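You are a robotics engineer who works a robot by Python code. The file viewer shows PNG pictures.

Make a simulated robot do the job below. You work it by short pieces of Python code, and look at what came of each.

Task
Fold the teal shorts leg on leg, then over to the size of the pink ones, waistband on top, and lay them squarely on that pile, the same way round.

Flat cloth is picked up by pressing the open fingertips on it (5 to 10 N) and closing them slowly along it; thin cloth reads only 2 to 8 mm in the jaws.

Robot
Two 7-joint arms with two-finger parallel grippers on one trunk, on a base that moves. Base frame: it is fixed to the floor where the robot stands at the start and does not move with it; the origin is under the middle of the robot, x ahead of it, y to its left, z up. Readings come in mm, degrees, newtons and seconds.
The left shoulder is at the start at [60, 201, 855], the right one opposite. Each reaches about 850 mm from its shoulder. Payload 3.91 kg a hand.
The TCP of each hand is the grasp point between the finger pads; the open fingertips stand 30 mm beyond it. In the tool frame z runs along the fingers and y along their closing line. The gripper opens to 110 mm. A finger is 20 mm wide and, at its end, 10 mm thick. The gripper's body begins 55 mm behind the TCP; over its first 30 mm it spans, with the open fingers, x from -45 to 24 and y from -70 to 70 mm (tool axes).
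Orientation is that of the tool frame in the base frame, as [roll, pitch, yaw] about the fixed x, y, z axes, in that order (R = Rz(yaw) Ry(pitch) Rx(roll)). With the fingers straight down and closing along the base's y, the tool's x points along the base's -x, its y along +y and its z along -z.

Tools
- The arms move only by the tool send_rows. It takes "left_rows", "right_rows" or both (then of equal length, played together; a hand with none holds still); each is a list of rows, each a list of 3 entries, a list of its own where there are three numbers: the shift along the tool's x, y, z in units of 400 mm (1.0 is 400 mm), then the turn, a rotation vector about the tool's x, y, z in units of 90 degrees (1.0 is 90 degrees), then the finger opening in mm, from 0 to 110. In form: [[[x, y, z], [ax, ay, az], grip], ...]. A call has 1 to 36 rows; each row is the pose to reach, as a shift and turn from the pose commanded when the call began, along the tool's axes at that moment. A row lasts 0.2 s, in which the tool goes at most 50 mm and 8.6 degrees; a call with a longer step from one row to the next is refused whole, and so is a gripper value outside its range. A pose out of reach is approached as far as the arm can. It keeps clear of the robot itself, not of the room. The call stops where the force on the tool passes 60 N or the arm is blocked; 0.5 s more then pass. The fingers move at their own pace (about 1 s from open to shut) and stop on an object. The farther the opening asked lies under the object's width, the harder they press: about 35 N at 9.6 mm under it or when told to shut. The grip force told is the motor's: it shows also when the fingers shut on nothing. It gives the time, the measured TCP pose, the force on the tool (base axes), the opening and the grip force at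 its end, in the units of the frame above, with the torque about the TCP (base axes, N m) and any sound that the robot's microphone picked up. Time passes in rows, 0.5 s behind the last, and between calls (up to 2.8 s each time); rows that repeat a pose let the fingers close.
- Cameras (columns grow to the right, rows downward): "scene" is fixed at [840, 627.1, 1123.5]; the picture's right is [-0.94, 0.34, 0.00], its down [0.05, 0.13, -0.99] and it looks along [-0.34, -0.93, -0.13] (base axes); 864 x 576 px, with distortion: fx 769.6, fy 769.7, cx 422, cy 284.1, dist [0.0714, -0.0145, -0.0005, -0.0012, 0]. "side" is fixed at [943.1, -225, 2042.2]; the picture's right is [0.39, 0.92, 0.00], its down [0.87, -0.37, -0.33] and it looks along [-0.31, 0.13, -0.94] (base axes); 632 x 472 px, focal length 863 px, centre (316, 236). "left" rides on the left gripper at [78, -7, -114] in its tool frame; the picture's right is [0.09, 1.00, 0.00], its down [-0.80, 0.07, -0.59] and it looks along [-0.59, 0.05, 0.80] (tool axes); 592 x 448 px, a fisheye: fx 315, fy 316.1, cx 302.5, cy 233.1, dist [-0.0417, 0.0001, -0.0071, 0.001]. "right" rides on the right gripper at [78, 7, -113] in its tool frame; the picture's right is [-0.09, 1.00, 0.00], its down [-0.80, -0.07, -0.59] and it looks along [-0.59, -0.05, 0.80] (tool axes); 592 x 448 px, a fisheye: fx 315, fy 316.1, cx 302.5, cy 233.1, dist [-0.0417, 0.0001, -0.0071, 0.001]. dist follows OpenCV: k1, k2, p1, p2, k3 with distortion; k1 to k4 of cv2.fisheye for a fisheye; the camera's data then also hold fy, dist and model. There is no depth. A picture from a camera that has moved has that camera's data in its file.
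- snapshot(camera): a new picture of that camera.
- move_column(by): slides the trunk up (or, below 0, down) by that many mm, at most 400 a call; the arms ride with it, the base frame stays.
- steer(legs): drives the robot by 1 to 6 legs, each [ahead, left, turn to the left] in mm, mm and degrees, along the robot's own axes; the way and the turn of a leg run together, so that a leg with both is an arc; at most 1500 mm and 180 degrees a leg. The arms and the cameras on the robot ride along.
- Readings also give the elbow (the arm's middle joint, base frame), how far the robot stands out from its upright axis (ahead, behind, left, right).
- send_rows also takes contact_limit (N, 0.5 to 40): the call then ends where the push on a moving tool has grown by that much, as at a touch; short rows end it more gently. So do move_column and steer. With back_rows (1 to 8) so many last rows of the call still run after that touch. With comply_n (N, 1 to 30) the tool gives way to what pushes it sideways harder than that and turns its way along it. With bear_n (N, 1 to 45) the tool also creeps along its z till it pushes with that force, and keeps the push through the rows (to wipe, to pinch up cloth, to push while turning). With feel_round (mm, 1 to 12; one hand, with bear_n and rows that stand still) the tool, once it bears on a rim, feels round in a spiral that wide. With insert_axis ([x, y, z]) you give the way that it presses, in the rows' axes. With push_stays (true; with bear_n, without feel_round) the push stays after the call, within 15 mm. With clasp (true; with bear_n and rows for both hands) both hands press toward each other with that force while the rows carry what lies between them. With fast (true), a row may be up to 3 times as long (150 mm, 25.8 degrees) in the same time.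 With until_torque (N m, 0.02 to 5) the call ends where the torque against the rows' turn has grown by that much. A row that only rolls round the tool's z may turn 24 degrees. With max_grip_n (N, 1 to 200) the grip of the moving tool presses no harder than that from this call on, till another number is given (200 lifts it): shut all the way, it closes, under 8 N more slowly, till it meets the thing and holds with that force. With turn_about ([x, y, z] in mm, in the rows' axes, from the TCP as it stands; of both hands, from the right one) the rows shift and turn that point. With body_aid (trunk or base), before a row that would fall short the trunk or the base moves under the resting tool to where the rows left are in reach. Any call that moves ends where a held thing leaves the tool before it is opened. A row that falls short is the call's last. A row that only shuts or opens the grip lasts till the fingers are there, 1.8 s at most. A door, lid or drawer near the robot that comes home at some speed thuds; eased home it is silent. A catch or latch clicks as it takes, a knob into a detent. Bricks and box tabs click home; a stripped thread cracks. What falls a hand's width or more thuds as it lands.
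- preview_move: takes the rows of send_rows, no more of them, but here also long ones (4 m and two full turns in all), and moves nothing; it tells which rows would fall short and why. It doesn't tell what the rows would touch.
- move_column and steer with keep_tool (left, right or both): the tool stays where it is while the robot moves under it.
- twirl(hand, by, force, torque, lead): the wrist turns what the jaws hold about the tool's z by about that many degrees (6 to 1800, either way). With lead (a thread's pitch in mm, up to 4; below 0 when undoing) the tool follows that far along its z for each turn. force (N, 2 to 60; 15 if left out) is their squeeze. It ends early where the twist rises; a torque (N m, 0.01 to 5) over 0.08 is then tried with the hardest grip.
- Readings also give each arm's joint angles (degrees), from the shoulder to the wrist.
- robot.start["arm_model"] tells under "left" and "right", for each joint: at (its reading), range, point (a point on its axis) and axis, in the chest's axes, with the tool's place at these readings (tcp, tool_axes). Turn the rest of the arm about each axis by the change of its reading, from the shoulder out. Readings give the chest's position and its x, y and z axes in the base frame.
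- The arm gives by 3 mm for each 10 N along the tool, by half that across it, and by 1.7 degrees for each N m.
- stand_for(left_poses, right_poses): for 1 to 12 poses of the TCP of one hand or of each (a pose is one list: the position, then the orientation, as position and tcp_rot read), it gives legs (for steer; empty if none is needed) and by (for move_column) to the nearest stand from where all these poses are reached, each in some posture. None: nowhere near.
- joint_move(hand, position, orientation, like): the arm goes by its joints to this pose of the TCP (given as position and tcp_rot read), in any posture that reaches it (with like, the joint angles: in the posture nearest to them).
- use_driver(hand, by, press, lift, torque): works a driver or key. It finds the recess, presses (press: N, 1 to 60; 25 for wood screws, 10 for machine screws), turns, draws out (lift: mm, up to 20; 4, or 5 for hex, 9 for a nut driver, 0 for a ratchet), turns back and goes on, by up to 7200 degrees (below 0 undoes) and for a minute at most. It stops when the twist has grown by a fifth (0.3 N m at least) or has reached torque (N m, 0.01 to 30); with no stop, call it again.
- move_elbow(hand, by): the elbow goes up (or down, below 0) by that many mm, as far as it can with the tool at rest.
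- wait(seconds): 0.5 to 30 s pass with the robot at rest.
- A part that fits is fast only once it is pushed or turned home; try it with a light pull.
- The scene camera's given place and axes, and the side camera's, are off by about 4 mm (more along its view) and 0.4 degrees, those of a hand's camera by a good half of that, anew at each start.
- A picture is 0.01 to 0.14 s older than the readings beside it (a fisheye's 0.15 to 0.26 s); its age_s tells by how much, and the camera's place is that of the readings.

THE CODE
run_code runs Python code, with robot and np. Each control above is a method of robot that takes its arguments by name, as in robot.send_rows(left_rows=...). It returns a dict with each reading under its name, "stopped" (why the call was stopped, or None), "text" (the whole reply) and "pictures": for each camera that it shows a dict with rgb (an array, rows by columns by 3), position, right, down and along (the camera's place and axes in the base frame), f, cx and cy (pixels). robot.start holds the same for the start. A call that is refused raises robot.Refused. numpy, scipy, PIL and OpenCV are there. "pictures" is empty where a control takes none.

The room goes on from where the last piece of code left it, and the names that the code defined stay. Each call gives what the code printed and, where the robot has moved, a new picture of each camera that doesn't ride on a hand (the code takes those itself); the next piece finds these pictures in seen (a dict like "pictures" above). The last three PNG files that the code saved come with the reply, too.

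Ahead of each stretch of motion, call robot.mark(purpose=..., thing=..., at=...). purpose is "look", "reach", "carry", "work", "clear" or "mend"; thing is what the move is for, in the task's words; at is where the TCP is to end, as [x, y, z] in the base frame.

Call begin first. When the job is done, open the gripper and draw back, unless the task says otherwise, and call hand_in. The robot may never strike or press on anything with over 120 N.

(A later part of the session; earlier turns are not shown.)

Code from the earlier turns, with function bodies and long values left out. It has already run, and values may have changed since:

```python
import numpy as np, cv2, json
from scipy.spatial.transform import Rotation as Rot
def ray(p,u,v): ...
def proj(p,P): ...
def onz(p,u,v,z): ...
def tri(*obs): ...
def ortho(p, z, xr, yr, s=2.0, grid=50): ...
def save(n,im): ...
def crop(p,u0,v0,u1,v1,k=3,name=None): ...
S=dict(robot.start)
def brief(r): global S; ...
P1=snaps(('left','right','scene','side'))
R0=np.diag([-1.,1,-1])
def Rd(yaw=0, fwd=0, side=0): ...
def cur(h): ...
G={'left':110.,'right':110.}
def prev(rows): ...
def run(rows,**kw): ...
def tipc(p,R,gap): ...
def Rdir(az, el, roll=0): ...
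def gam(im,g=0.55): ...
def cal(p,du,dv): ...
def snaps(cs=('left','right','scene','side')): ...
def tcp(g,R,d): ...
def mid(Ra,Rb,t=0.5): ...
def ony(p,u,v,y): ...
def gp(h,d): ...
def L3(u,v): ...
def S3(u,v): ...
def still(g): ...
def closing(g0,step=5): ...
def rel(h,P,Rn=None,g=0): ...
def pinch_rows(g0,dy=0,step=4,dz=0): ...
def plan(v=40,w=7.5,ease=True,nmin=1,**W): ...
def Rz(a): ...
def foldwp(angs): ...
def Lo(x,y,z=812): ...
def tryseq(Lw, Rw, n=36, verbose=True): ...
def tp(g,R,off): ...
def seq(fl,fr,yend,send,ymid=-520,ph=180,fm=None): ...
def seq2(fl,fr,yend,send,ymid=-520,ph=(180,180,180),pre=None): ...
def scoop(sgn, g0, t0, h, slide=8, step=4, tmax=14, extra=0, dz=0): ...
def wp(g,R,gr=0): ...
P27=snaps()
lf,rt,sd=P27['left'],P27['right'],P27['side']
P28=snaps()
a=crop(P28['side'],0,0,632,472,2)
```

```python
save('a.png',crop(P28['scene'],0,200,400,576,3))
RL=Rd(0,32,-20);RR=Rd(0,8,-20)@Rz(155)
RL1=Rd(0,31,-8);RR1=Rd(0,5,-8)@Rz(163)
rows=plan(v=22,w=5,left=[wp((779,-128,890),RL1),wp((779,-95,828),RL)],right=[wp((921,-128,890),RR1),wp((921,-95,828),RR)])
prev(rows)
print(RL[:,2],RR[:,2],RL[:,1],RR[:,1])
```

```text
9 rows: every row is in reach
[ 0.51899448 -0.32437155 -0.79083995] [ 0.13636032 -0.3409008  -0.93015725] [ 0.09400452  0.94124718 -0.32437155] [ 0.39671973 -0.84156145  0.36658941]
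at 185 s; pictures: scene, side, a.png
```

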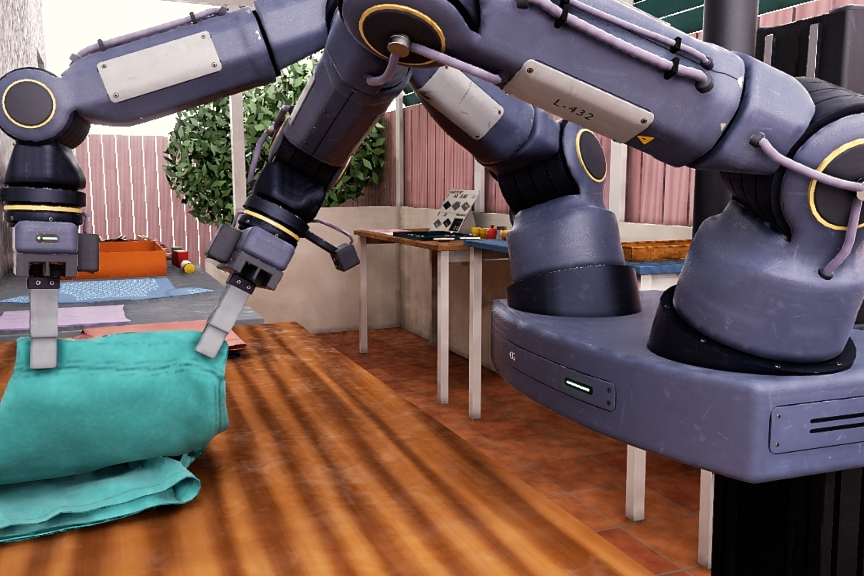

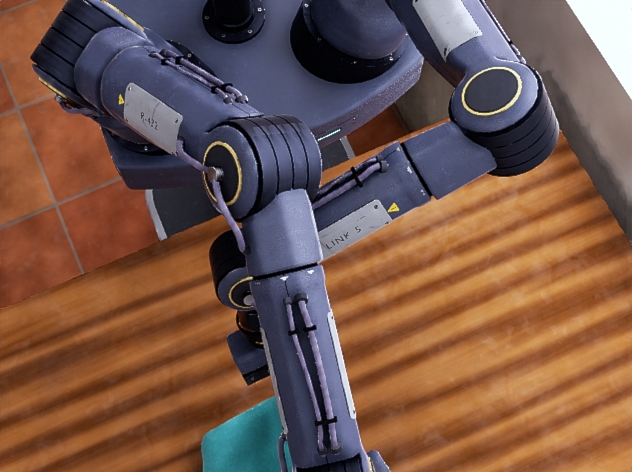

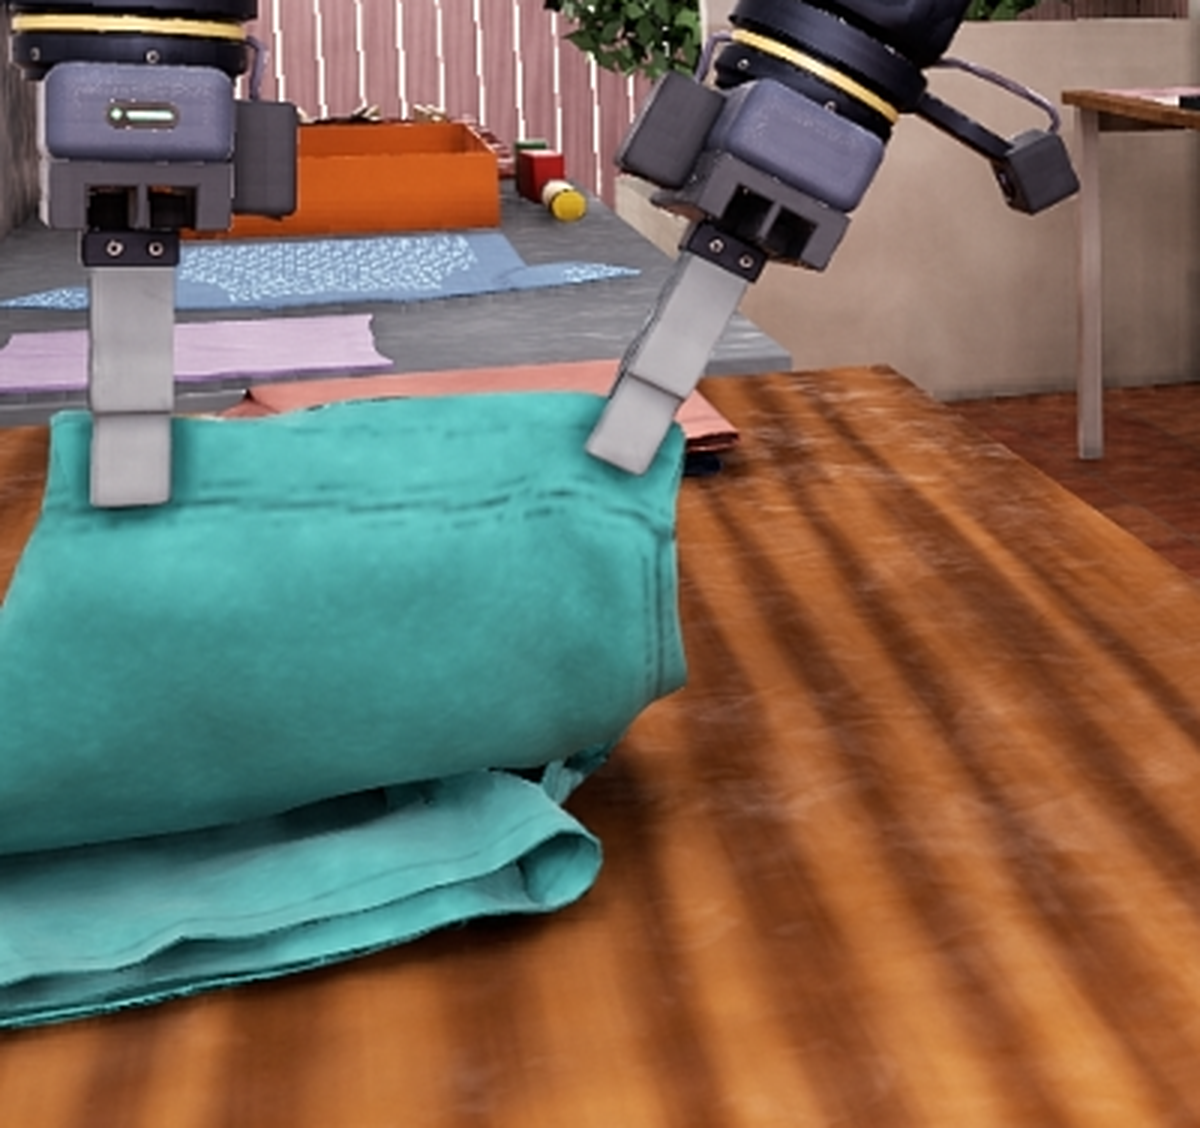

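```python
robot.mark(purpose='work',thing='teal shorts',at=[763,-85,852])
r=run(rows)
P29=snaps()
save('a.png',crop(P29['scene'],0,250,400,576,3))
save('c.png',np.hstack([P29['left']['rgb'],P29['right']['rgb']]))
save('b.png',np.hstack([ortho(P29['left'],820,(700,1100),(-400,20),1.5),ortho(P29['right'],820,(700,1100),(-400,20),1.5)]))
```

```text
t 187.7 stopped None
left [763.8, -84.8, 851.6] [-157.8, 31.4, -173.6] F [2.6, -0.7, 0.0] gap 3.8 34.2 J [15.1, 79.4, 41.2, 107.7, -138.9, 48.0, 117.0]
right [916.5, -83.7, 856.2] [158.4, 1.2, 24.7] F [-3.3, 0.1, 0.2] gap 9.3 32.9 J [-37.3, 97.6, -63.1, 40.6, 28.8, 63.7, 171.4]
base [276.4, -51.6, 0.5] chest [275.4, -50.8, 1138.6]
["left joints allow a turn about the tool's z of: [100.0, -100.0]", "right joints allow a turn about the tool's z of: [0.0, -360.0]"]
at 188 s; pictures: scene, side, a.png, c.png, b.png
```

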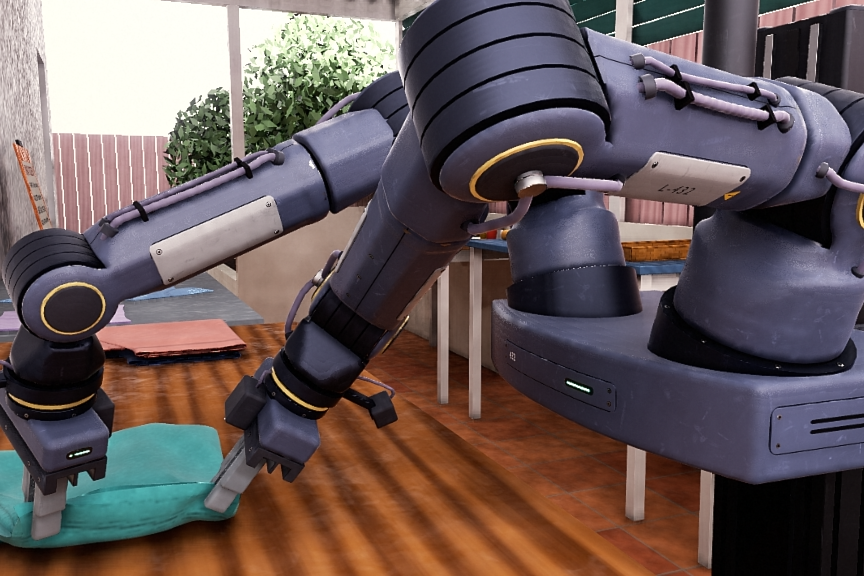

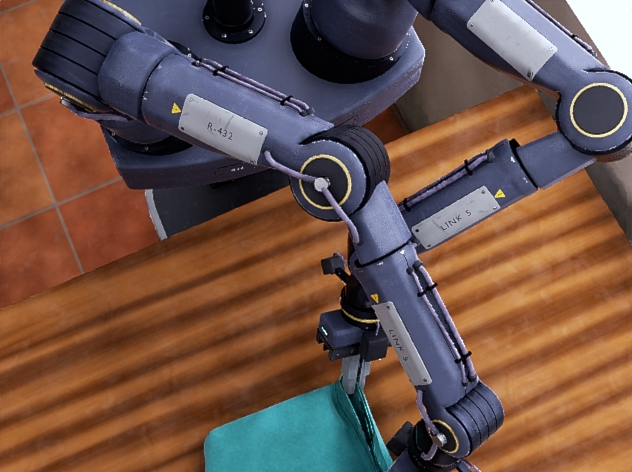

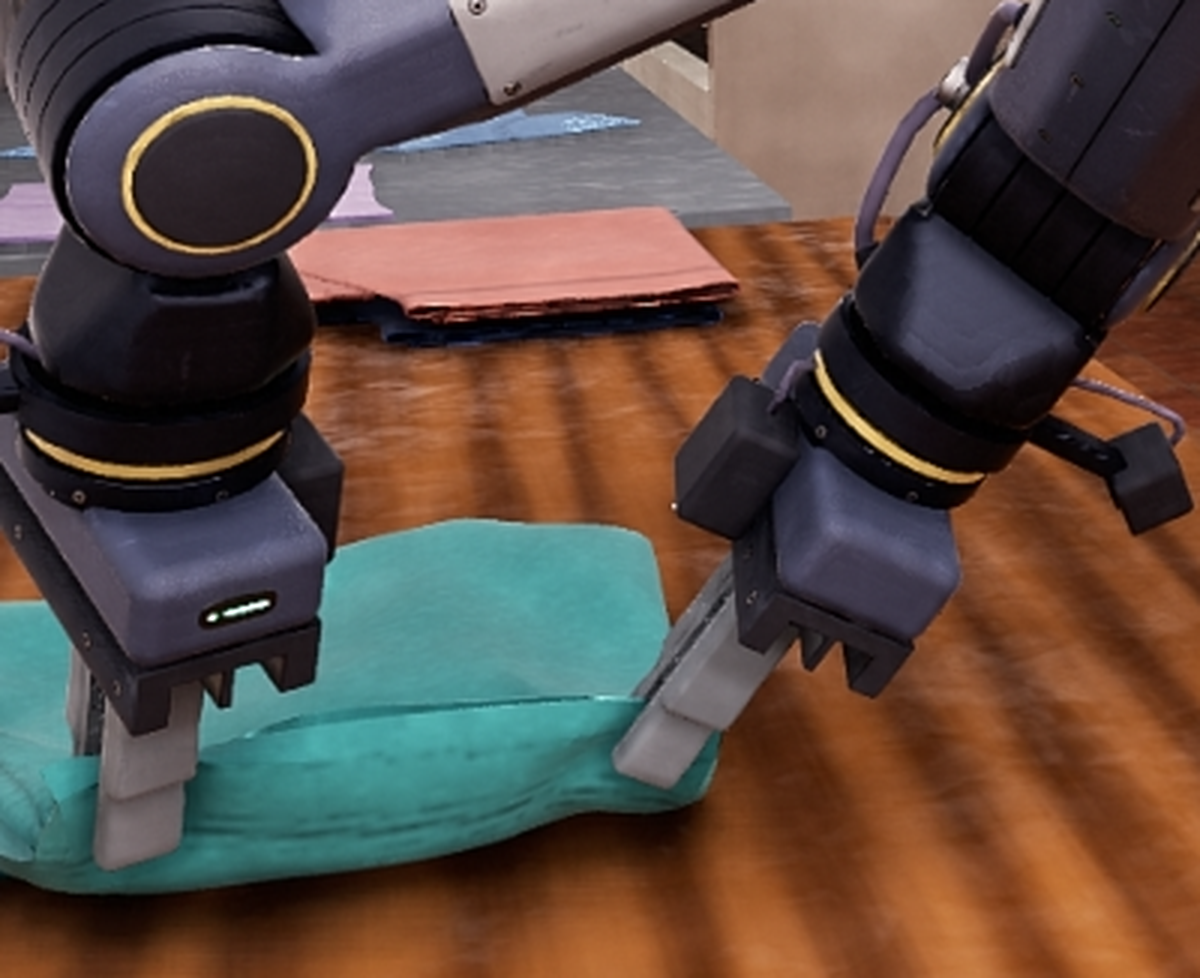

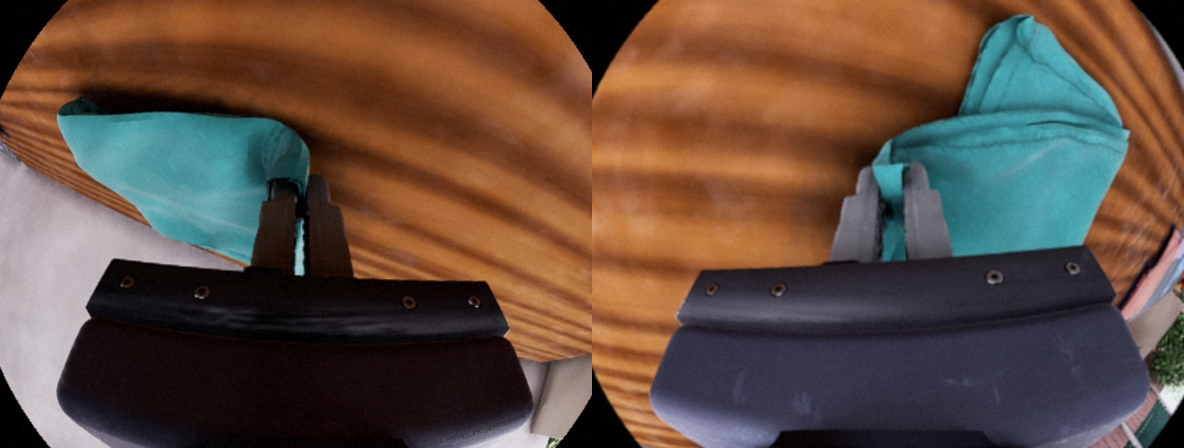

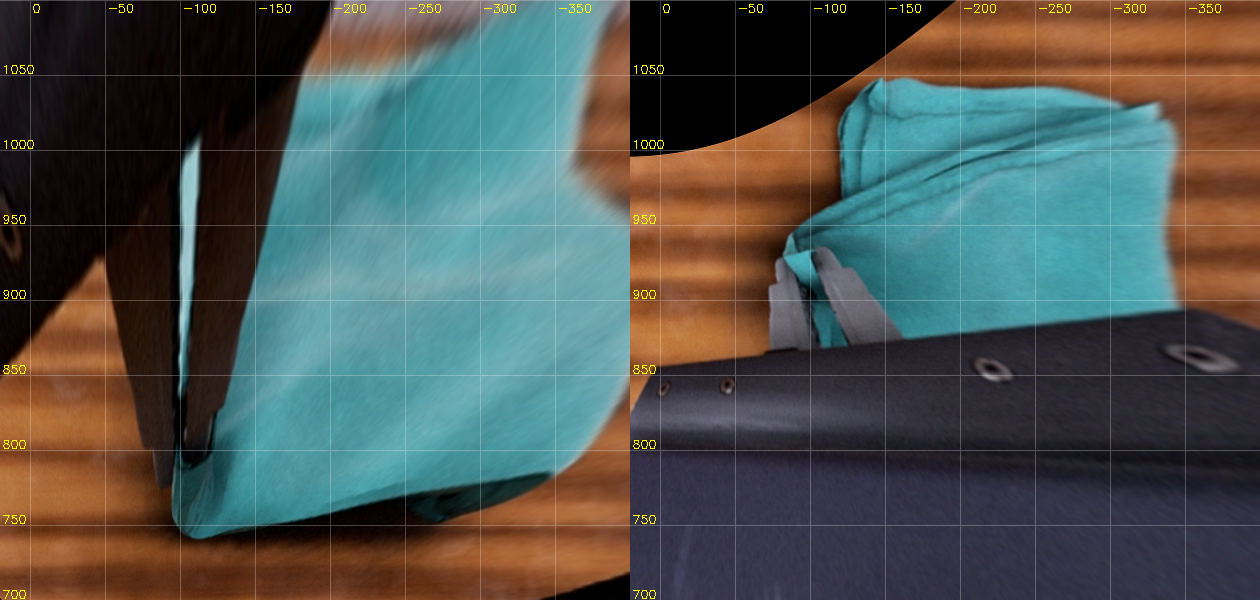

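```python
RLa=Rd(0,32,-8);RRa=Rd(0,8,-8)@Rz(160)
RLb=Rd(0,30,-4);RRb=Rd(0,8,-4)@Rz(160)
RLc=Rd(0,28,0);RRc=Rd(0,8,0)@Rz(150)
rows=plan(v=16,w=4,left=[wp((779,-76,826),RLa,46),wp((779,-48,821),RLb,50),wp((779,-15,822),RLb,50),wp((779,-5,850),RLc,50),wp((779,-30,900),RLc,60)],
          right=[wp((921,-76,826),RRa,46),wp((921,-48,819),RRb,50),wp((921,-15,820),RRb,50),wp((921,-5,850),RRc,50),wp((925,-30,900),RRc,60)])
prev(rows)
print([round(x[2]) for x in rows['left_rows']])
```

```text
16 rows: every row is in reach
[7, 20, 33, 46, 48, 50, 50, 50, 50, 50, 51, 53, 56, 59, 60, 60]
at 188 s; pictures: scene, side
```

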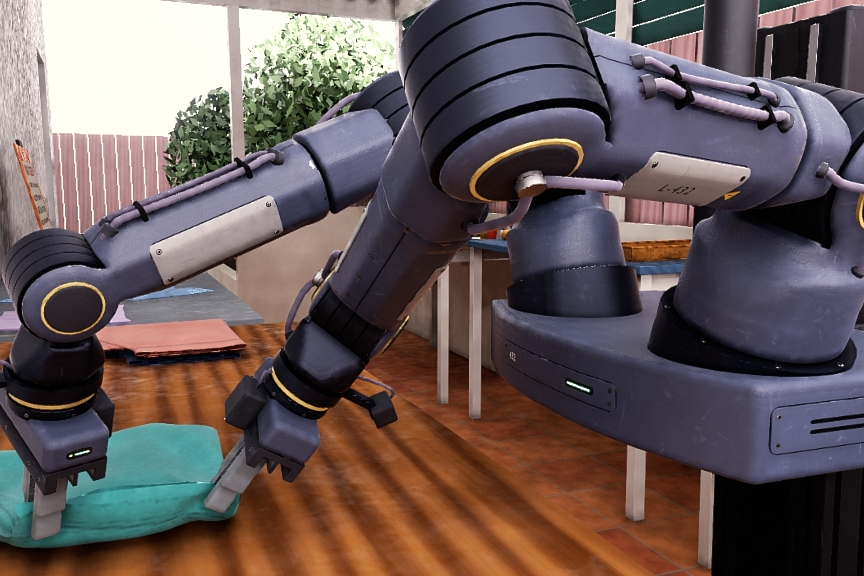

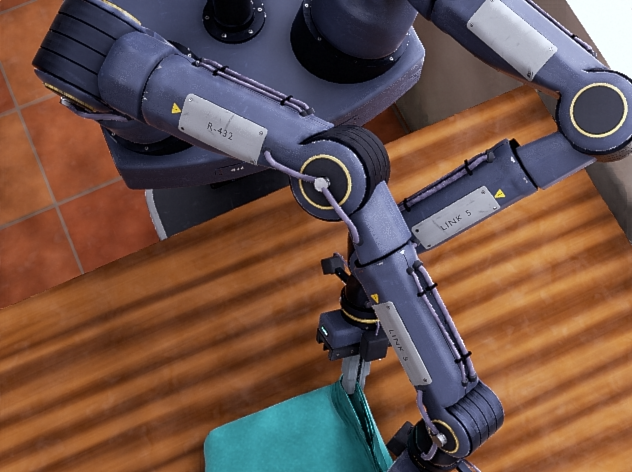

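```python
for k in rows:
    for i,g in enumerate([24,38,46,48]): rows[k][i][2]=float(g)
robot.mark(purpose='clear',thing='teal shorts',at=[765,-30,926])
r=run(rows,contact_limit=None) if False else run(rows)
P30=snaps()
save('a.png',crop(P30['scene'],0,300,400,576,3))
save('c.png',np.hstack([P30['left']['rgb'],P30['right']['rgb']]))
save('b.png',np.hstack([ortho(P30['left'],812,(700,1100),(-400,20),1.5),ortho(P30['right'],812,(700,1100),(-400,20),1.5)]))
```

```text
t 192.3 stopped None
left [764.1, -30.9, 926.5] [-179.7, 27.7, -179.9] F [-0.2, -0.2, 0.1] gap 59.2 0.0 J [7.2, 63.8, 42.4, 108.5, -107.0, 60.1, 99.7]
right [921.5, -31.4, 929.1] [176.0, -6.8, 30.5] F [-0.4, 0.4, 0.0] gap 59.5 0.0 J [-38.2, 85.8, -56.3, 45.1, 39.7, 63.3, 156.6]
base [276.4, -51.6, 0.5] chest [275.4, -50.8, 1139.3]
["left joints allow a turn about the tool's z of: [270.0, -110.0]", "right joints allow a turn about the tool's z of: [10.0, -360.0]"]
at 192 s; pictures: scene, side, a.png, c.png, b.png
```

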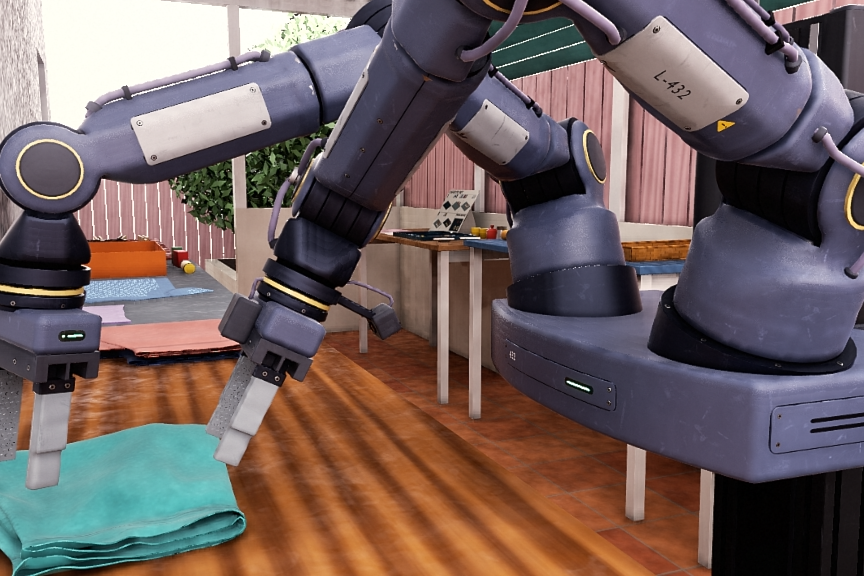

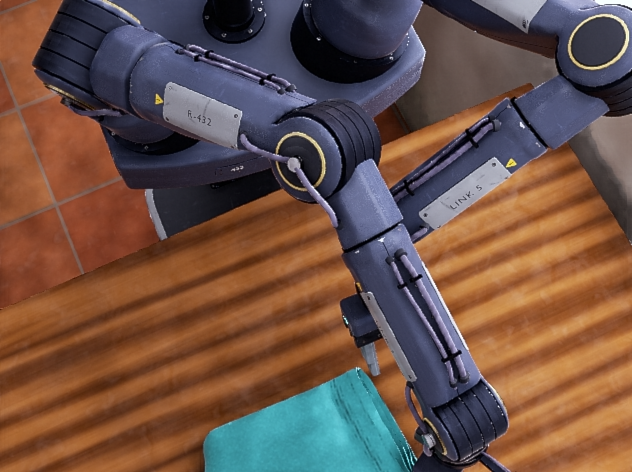

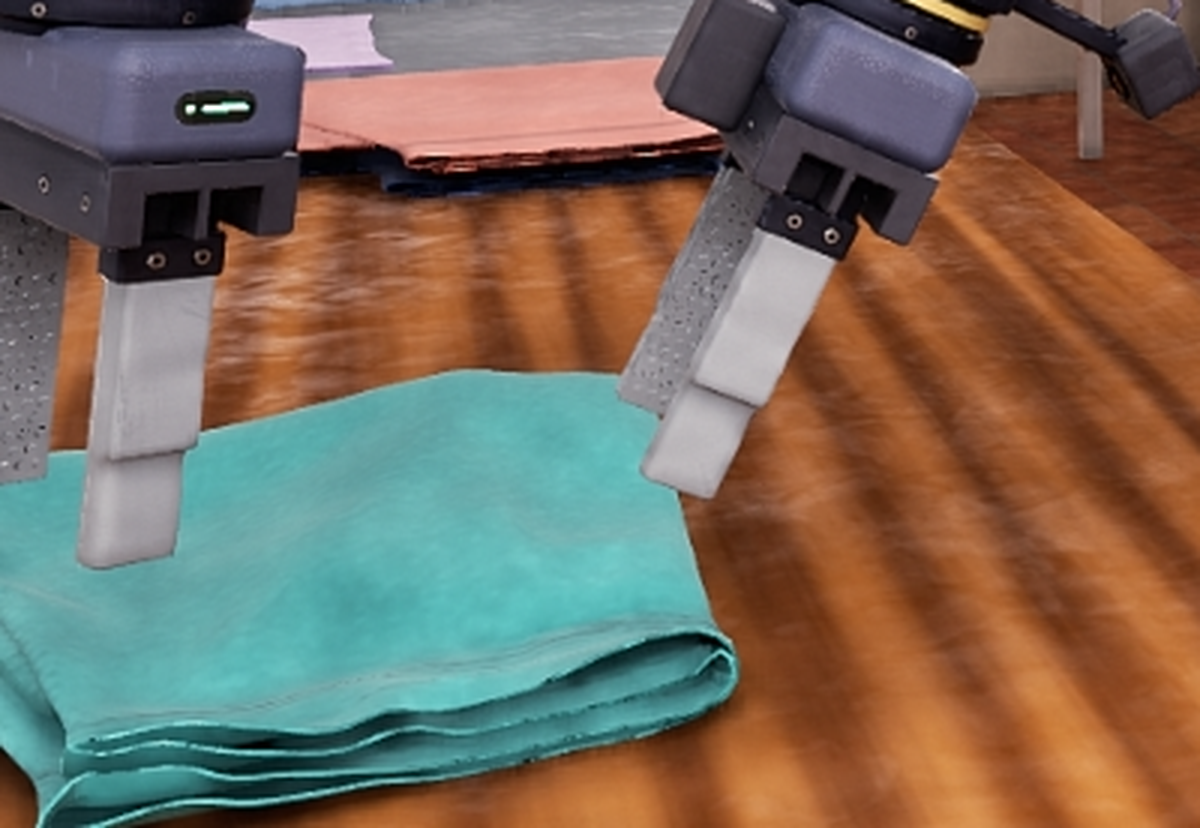

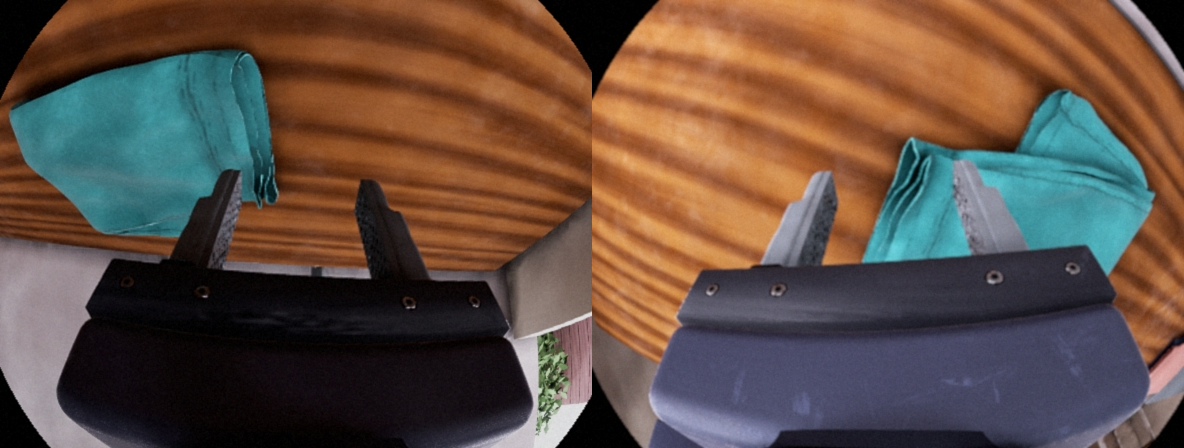

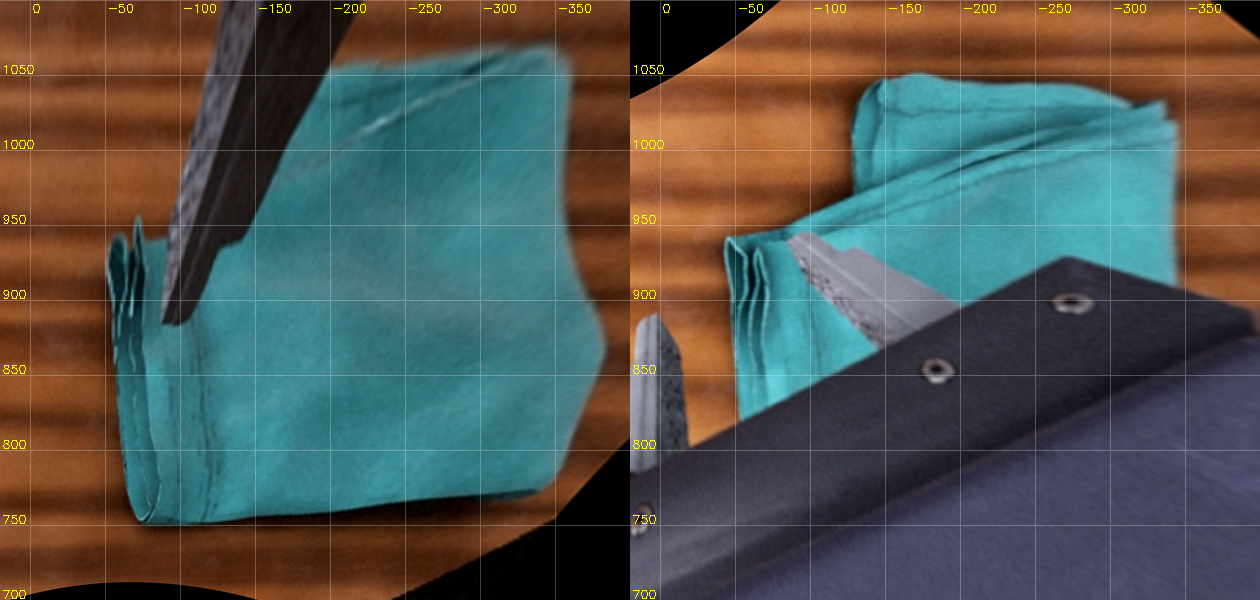

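```python
save('a.png',ortho(P30['side'],815,(700,1000),(-400,20),2.5))
save('b.png',crop(P30['left'],0,20,320,260,4))
save('c.png',crop(P30['right'],260,60,592,300,4))
```

```text
at 192 s; pictures: a.png, b.png, c.png
```

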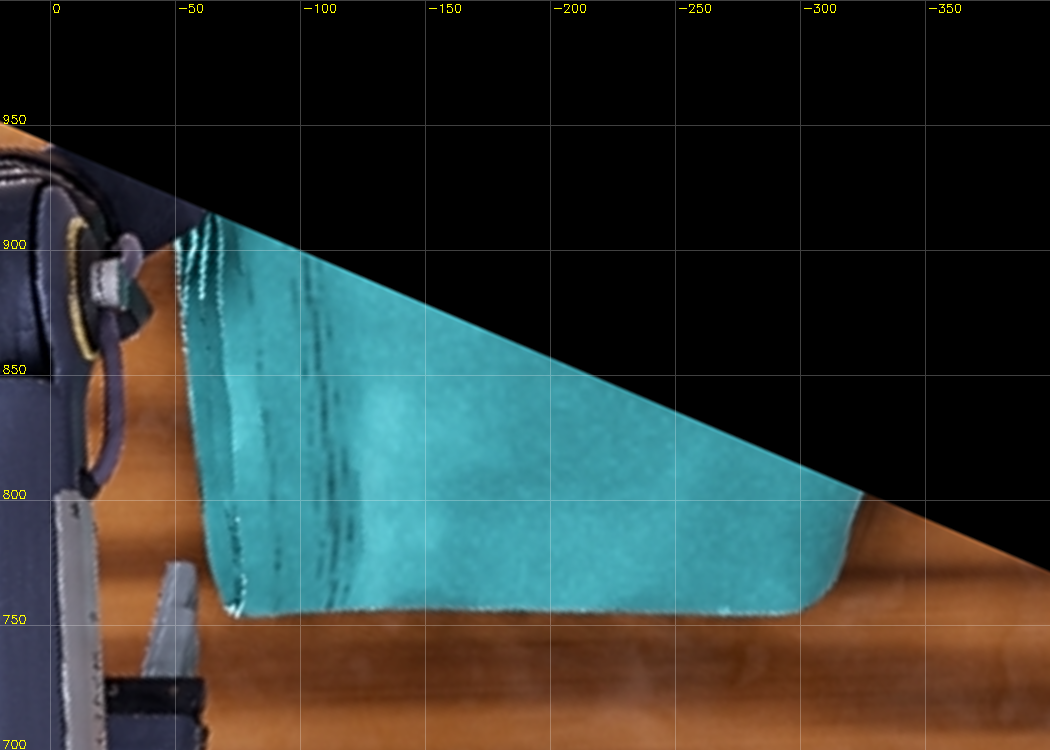

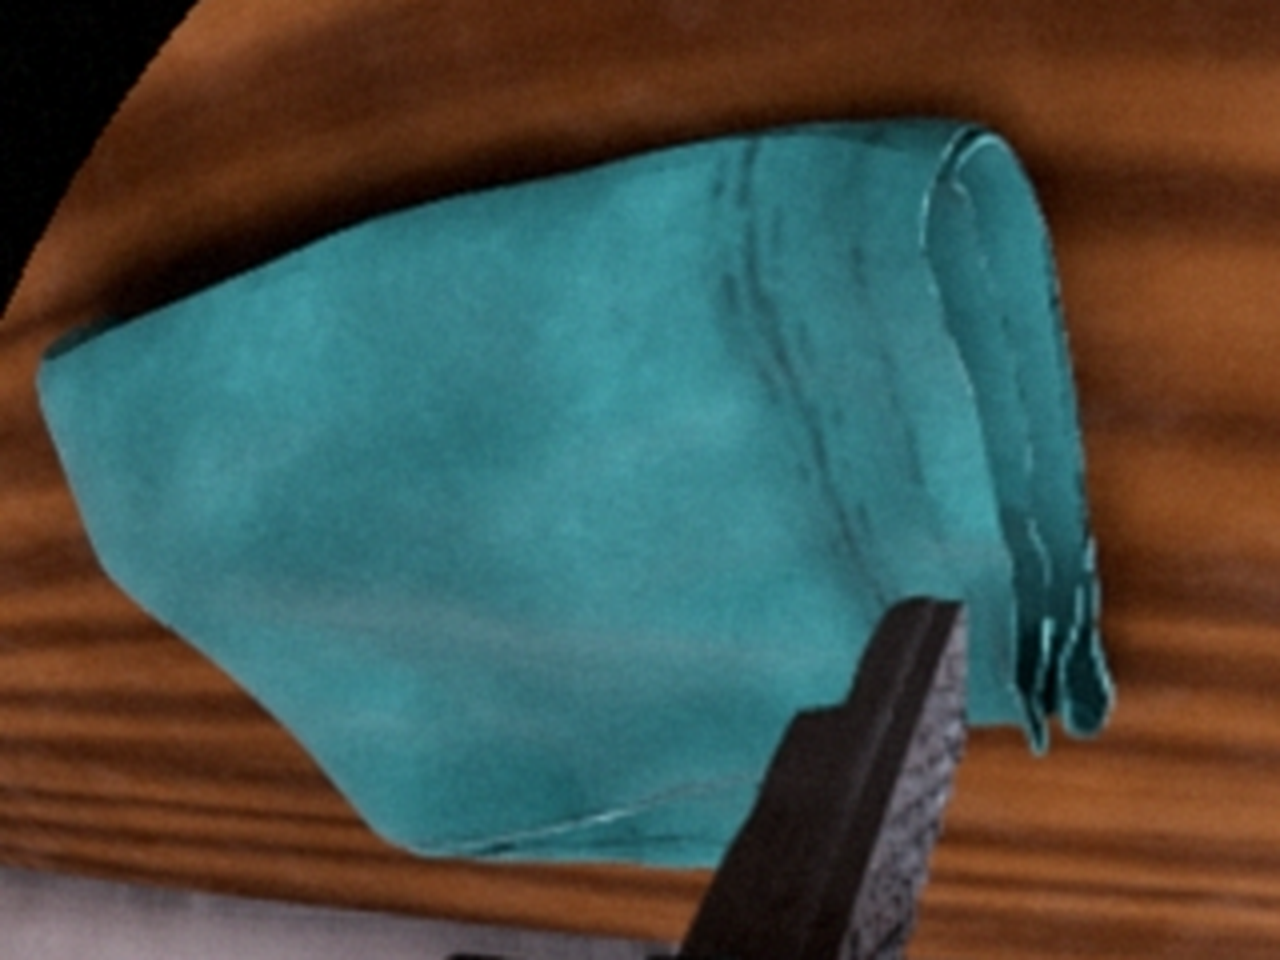

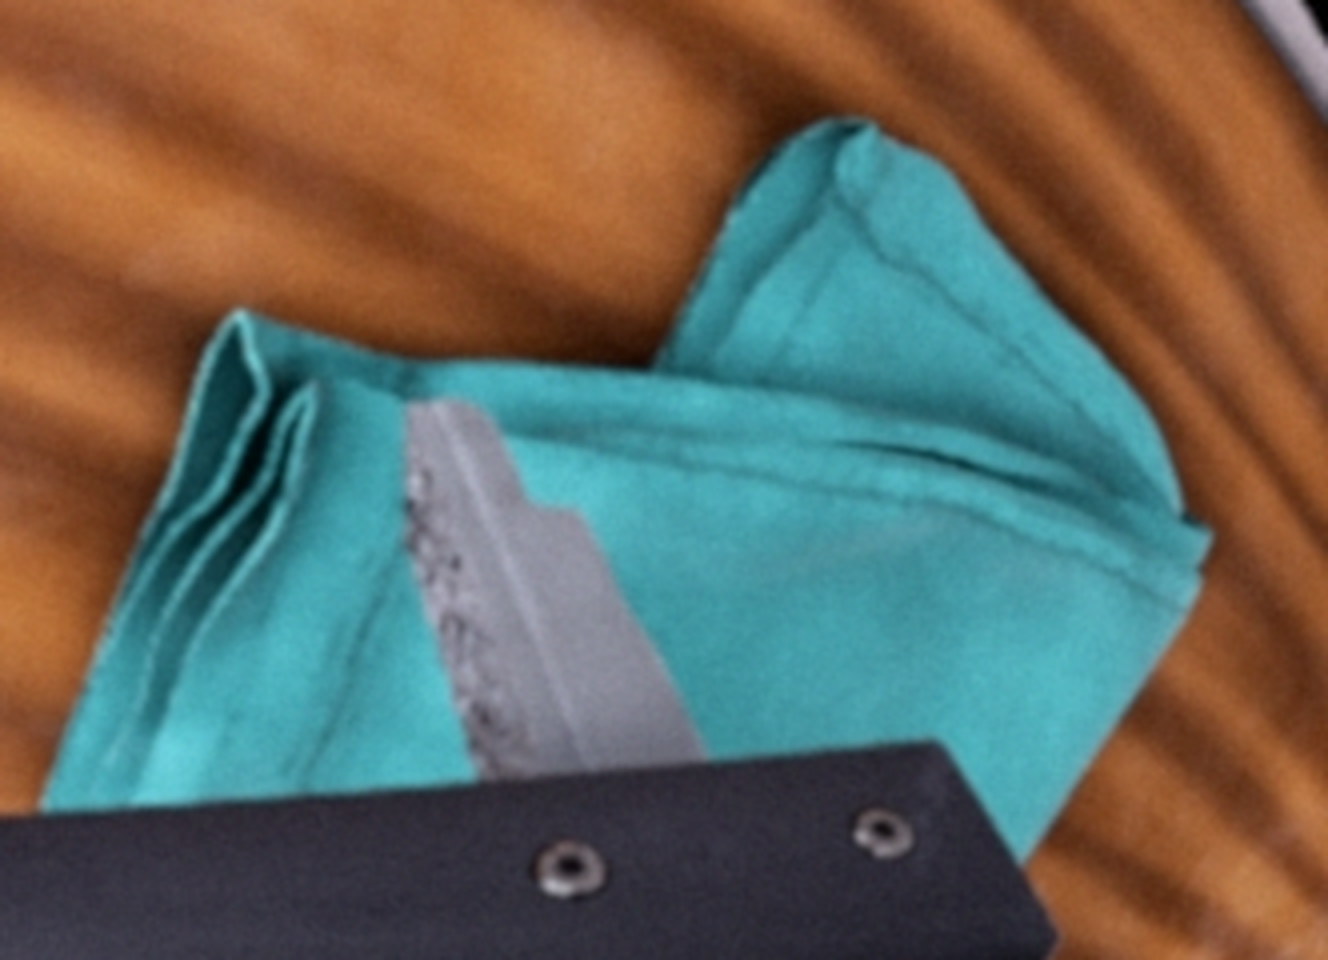

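```python
print('bulge',tri((P30['left'],25,162.5),(P30['scene'],155,423.3)))
print('near corner',tri((P30['left'],10,113),(P29['scene'],213,428)))
print('far corner',tri((P30['left'],103,232),(P30['right'],260+1200/4,60+575/4)))
print(S['trunk travel left (down, up)'],S['chest position'])
def trial(rz,fL,fR,dy,dx=0):
    off=np.array([dx,dy,0.])
    RLs=lambda s:Rd(0,fL,s);RRs=lambda s:Rd(0,fR,s)@Rz(rz)
    p0L,R0L=cur('left');p0R,R0R=cur('right')
    Lw=[tp((790,-300,890),RLs(5),off),tp((800,-305,803),RLs(10),off),tp((800,-285,805),RLs(28),off),tp((800,-285,940),RLs(22),off),tp((800,-285,1075),RLs(20),off)]
    Rw=[tp((985,-300,890),RRs(5),off),tp((985,-310,803),RRs(10),off),tp((985,-290,805),RRs(28),off),tp((985,-290,940),RRs(22),off),tp((985,-290,1075),RRs(20),off)]
    return tryseq(Lw,Rw,35)
for rz in (0,180):
  for fL,fR in((32,20),(25,15),(38,28)):
    for dy in (-180,-250,-320):
        print(rz,fL,fR,dy,trial(rz,fL,fR,dy))
```

```text
bulge (array([ 824.3, -319.7,  842.5]), [3.2, 3.2])
near corner (array([ 759.8, -304.2,  832.7]), [2.3, 2.3])
far corner (array([1016.6, -312.4,  832.2]), [0.0, 0.0])
[-582.0, 8.0] [275.4, -50.8, 1139.3]
0 32 20 -180 (7, 'every row is in reach')
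0 32 20 -250 (7, 'every row is in reach')
0 32 20 -320 (7, 'every row is in reach')
0 25 15 -180 (7, 'left hand would fall short: row 33, 34, 35 (row 33: the arm would meet the other arm; short by 18.0 mm and 0.0 degrees; the last pose is in reach with the trunk moved by -150.0 mm')
0 25 15 -250 (7, 'left hand would fall short: row 33, 34, 35 (row 33: the arm would meet the other arm; short by 15.0 mm and 0.0 degrees; the last pose is in reach with the trunk moved by -150.0 mm')
0 25 15 -320 (7, 'left hand would fall short: row 32, 33, 34, 35 (row 32: the arm would meet the other arm; short by 4.0 mm and 0.0 degrees; the last pose is in reach with the trunk moved by -150.0 mm')
0 38 28 -180 (7, 'every row is in reach')
0 38 28 -250 (7, 'every row is in reach')
0 38 28 -320 (7, 'every row is in reach')
180 32 20 -180 (7, 'left hand would fall short: row 33, 34, 35 (row 33: the arm would meet the other arm; short by 13.0 mm and 0.0 degrees; the last pose is in reach with the trunk moved by -150.0 mm')
180 32 20 -250 (7, 'left hand would fall short: row 30, 31, 32, 33, 34, 35 (row 30: the arm would meet the other arm; short by 14.0 mm and 0.0 degrees; the last pose is in reach with the trunk moved by -150.0 mm | right hand would fall short: row 7 (row 7: the arm would meet the other arm; short by 8.0 mm and 4.0 degrees')
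180 32 20 -320 (7, 'right hand would fall short: row 5, 6, 7, 8, 9, 10, 11, 12, 13, 14, 15, 16, 31, 32, 33, 34, 35 (row 5: the arm would meet the other arm; short by 10.0 mm and 4.0 degrees')
180 25 15 -180 (7, 'left hand would fall short: row 31, 32, 33, 34, 35 (row 31: the arm would meet the other arm; short by 14.0 mm and 0.0 degrees; the last pose is in reach with the trunk moved by -150.0 mm')
180 25 15 -250 (7, 'left hand would fall short: row 6 (row 6: the arm would meet the other arm; short by 3.0 mm and 1.0 degrees; the last pose is in reach with the trunk moved by -150.0 mm | right hand would fall short: row 6, 7, 8, 9, 10, 11, 34, 35 (row 6: the arm would meet the other arm; short by 11.0 mm and 6.0 degrees')
180 25 15 -320 (7, 'right hand would fall short: row 4, 5, 6, 7, 8, 9, 10, 11, 12, 13, 14, 15, 16, 17, 18, 26, 27, 28, 29, 30, 31, 32, 33, 34, 35 (row 4: the arm would meet the other arm; short by 7.0 mm and 3.0 degrees')
180 38 28 -180 (7, 'every row is in reach')
180 38 28 -250 (7, 'left hand would fall short: row 35 (row 35: the arm would meet the other arm; short by 12.0 mm and 0.0 degrees; the last pose is in reach with the trunk moved by -200.0 mm')
180 38 28 -320 (7, 'right hand would fall short: row 6, 7, 8, 9, 10, 11, 35 (row 6: the arm would meet the other arm; short by 9.0 mm and 5.0 degrees')
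at 192 s; pictures: scene, side
```

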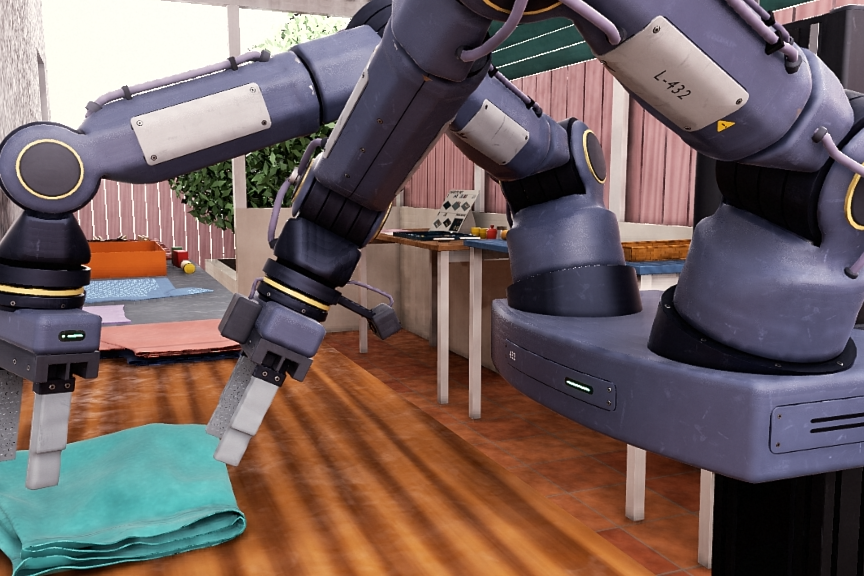

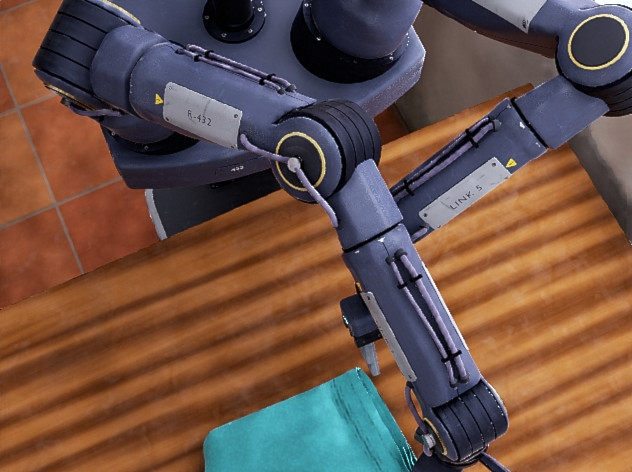

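```python
def trial2(fL,fR,ys,send,dy=-270,xs=0):
    off=np.array([0,dy,0.]);yr=-51.6+dy
    RLs=lambda s:Rd(0,fL,s);RRs=lambda s:Rd(0,fR,s)
    seq=[(-300,890,5,0),(-285,805,28,0),(yr+ys,1075,20,xs),(yr+ys-130,955,(20+send)/2,xs),(yr+ys-257,832,send,xs),(yr+ys-310,880,send,xs)]
    Lw=[tp((800+x,y,z),RLs(s),off) for y,z,s,x in seq];Rw=[tp((985+x,y,z),RRs(s),off) for y,z,s,x in seq]
    return tryseq(Lw,Rw,36)
for fL,fR in((32,20),(36,24)):
  for ys in (30,100,170,230):
    for send in (35,48):
        print(fL,fR,ys,send,trial2(fL,fR,ys,send))
```

```text
32 20 30 35 (6, 'left hand would fall short: row 30, 31, 32, 33, 34, 35, 36 (row 30: joint 2, 4 at its end (1 is at the shoulder); short by 27.0 mm and 1.0 degrees; no clear posture reaches the last pose from here; it does with the base 141.0 mm ahead and -141.0 to the left and the trunk moved by -150.0')
32 20 30 48 (6, 'left hand would fall short: row 28, 29, 30, 31, 32, 33, 34, 35, 36 (row 28: joint 2, 4 at its end (1 is at the shoulder); short by 7.0 mm and 0.0 degrees; no clear posture reaches the last pose from here; it does with the base 0.0 mm ahead and -200.0 to the left and the trunk moved by -300.0 | right hand would fall short: row 30 (row 30: the arm would meet the other arm; short by 5.0 mm and 0.0 degrees')
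32 20 100 35 (6, 'every row is in reach')
32 20 100 48 (6, 'left hand would fall short: row 30, 31, 32, 33, 34, 35, 36 (row 30: joint 2 at its end (1 is at the shoulder); short by 10.0 mm and 1.0 degrees; no clear posture reaches the last pose from here; it does with the base 71.0 mm ahead and -71.0 to the left and the trunk moved by -300.0')
32 20 170 35 (6, 'right hand would fall short: row 18 (row 18: joint 4 at its end (1 is at the shoulder); short by 10.0 mm and 0.0 degrees')
32 20 170 48 (6, 'right hand would fall short: row 18 (row 18: joint 4 at its end (1 is at the shoulder); short by 10.0 mm and 0.0 degrees')
32 20 230 35 (6, 'right hand would fall short: row 17, 18, 19 (row 17: joint 4 at its end (1 is at the shoulder); short by 17.0 mm and 0.0 degrees')
32 20 230 48 (6, 'right hand would fall short: row 17, 18, 19 (row 17: joint 4 at its end (1 is at the shoulder); short by 17.0 mm and 0.0 degrees')
36 24 30 35 (6, 'left hand would fall short: row 30, 31, 32, 33, 34, 35, 36 (row 30: joint 2 at its end (1 is at the shoulder); short by 20.0 mm and 1.0 degrees; no clear posture reaches the last pose from here; it does with the base 141.0 mm ahead and -141.0 to the left and the trunk moved by -150.0')
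36 24 30 48 (6, 'left hand would fall short: row 29, 30, 31, 32, 33, 34, 35, 36 (row 29: joint 2, 4 at its end (1 is at the shoulder); short by 30.0 mm and 2.0 degrees; no clear posture reaches the last pose from here; it does with the base 0.0 mm ahead and -200.0 to the left and the trunk moved by -300.0')
36 24 100 35 (6, 'every row is in reach')
36 24 100 48 (6, 'left hand would fall short: row 30, 31, 32, 33, 34, 35, 36 (row 30: joint 2 at its end (1 is at the shoulder); short by 5.0 mm and 0.0 degrees; no clear posture reaches the last pose from here; it does with the base 71.0 mm ahead and -71.0 to the left and the trunk moved by -300.0')
36 24 170 35 (6, 'every row is in reach')
36 24 170 48 (6, 'every row is in reach')
36 24 230 35 (6, 'right hand would fall short: row 18, 19 (row 18: joint 4 at its end (1 is at the shoulder); short by 43.0 mm and 1.0 degrees')
36 24 230 48 (6, 'right hand would fall short: row 18 (row 18: joint 4 at its end (1 is at the shoulder); short by 43.0 mm and 1.0 degrees')
at 192 s; pictures: scene, side
```

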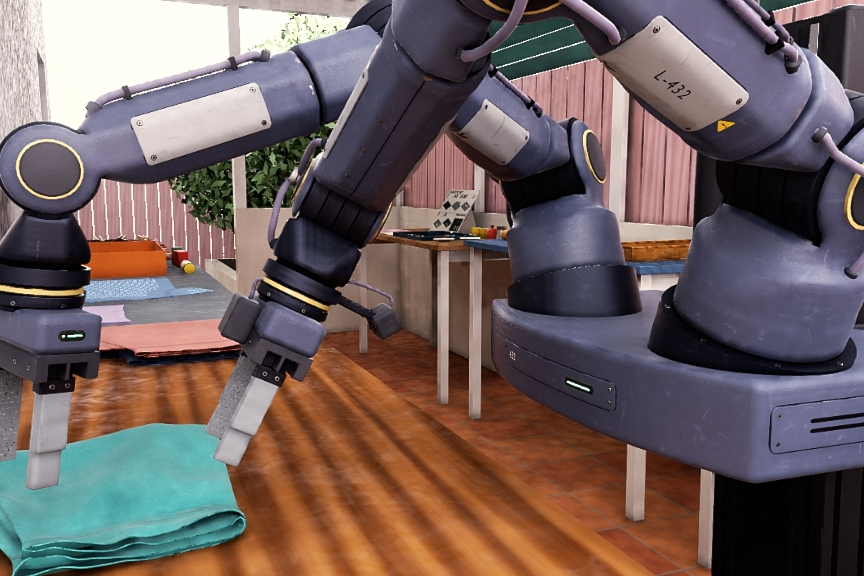

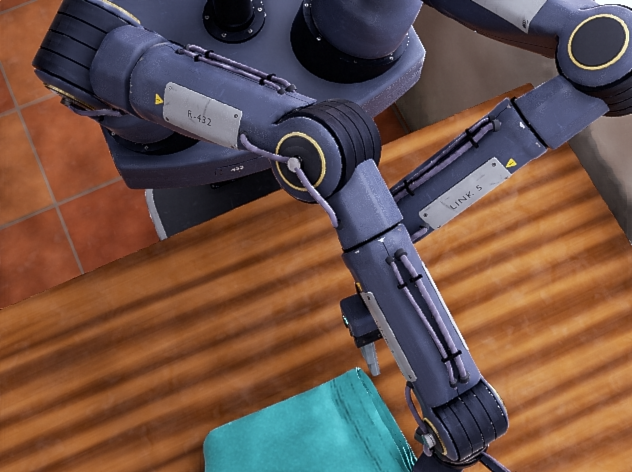

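```python
def Rs(fwd,side,yaw=0):
    return Rz(yaw)@Rot.from_euler('x',side,degrees=True).as_matrix()@Rot.from_euler('y',-fwd,degrees=True).as_matrix()@R0
print(Rs(32,30).round(2))
def trial3(fL,fR,ys,send,dy=-260,xs=-30):
    off=np.array([0,dy,0.]);yr=-51.6+dy
    seq=[(-310,880,5,0),(-290,808,24,0),(yr+ys,1075,20,xs),(yr+ys-130,955,(20+send)/2,xs),(yr+ys-257,832,send,xs),(yr+ys-310,880,send,xs)]
    Lw=[tp((803+x,y,z),Rs(fL,s),off) for y,z,s,x in seq];Rw=[tp((982+x,y,z),Rs(fR,s),off) for y,z,s,x in seq]
    return tryseq(Lw,Rw,36)
for fL,fR in((32,20),(28,16),(24,12)):
  for ys in (110,150):
    for send in (35,48):
        print(fL,fR,ys,send,trial3(fL,fR,ys,send))
```

```text
[[-0.85  0.    0.53]
 [ 0.26  0.87  0.42]
 [-0.46  0.5  -0.73]]
32 20 110 35 (6, 'every row is in reach')
32 20 110 48 (6, 'every row is in reach')
32 20 150 35 (6, 'every row is in reach')
32 20 150 48 (6, 'every row is in reach')
28 16 110 35 (6, 'every row is in reach')
28 16 110 48 (6, 'left hand would fall short: row 36 (row 36: joint 2, 4 at its end (1 is at the shoulder); short by 12.0 mm and 0.0 degrees; no clear posture reaches the last pose from here; it does with the base 71.0 mm ahead and -71.0 to the left and the trunk moved by -150.0')
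28 16 150 35 (6, 'every row is in reach')
28 16 150 48 (6, 'every row is in reach')
24 12 110 35 (6, 'every row is in reach')
24 12 110 48 (6, 'left hand would fall short: row 34, 35, 36 (row 34: joint 2, 4 at its end (1 is at the shoulder); short by 10.0 mm and 0.0 degrees; no clear posture reaches the last pose from here; it does with the base 0.0 mm ahead and -100.0 to the left and the trunk moved by -300.0')
24 12 150 35 (6, 'every row is in reach')
24 12 150 48 (6, 'every row is in reach')
at 192 s; pictures: scene, side
```

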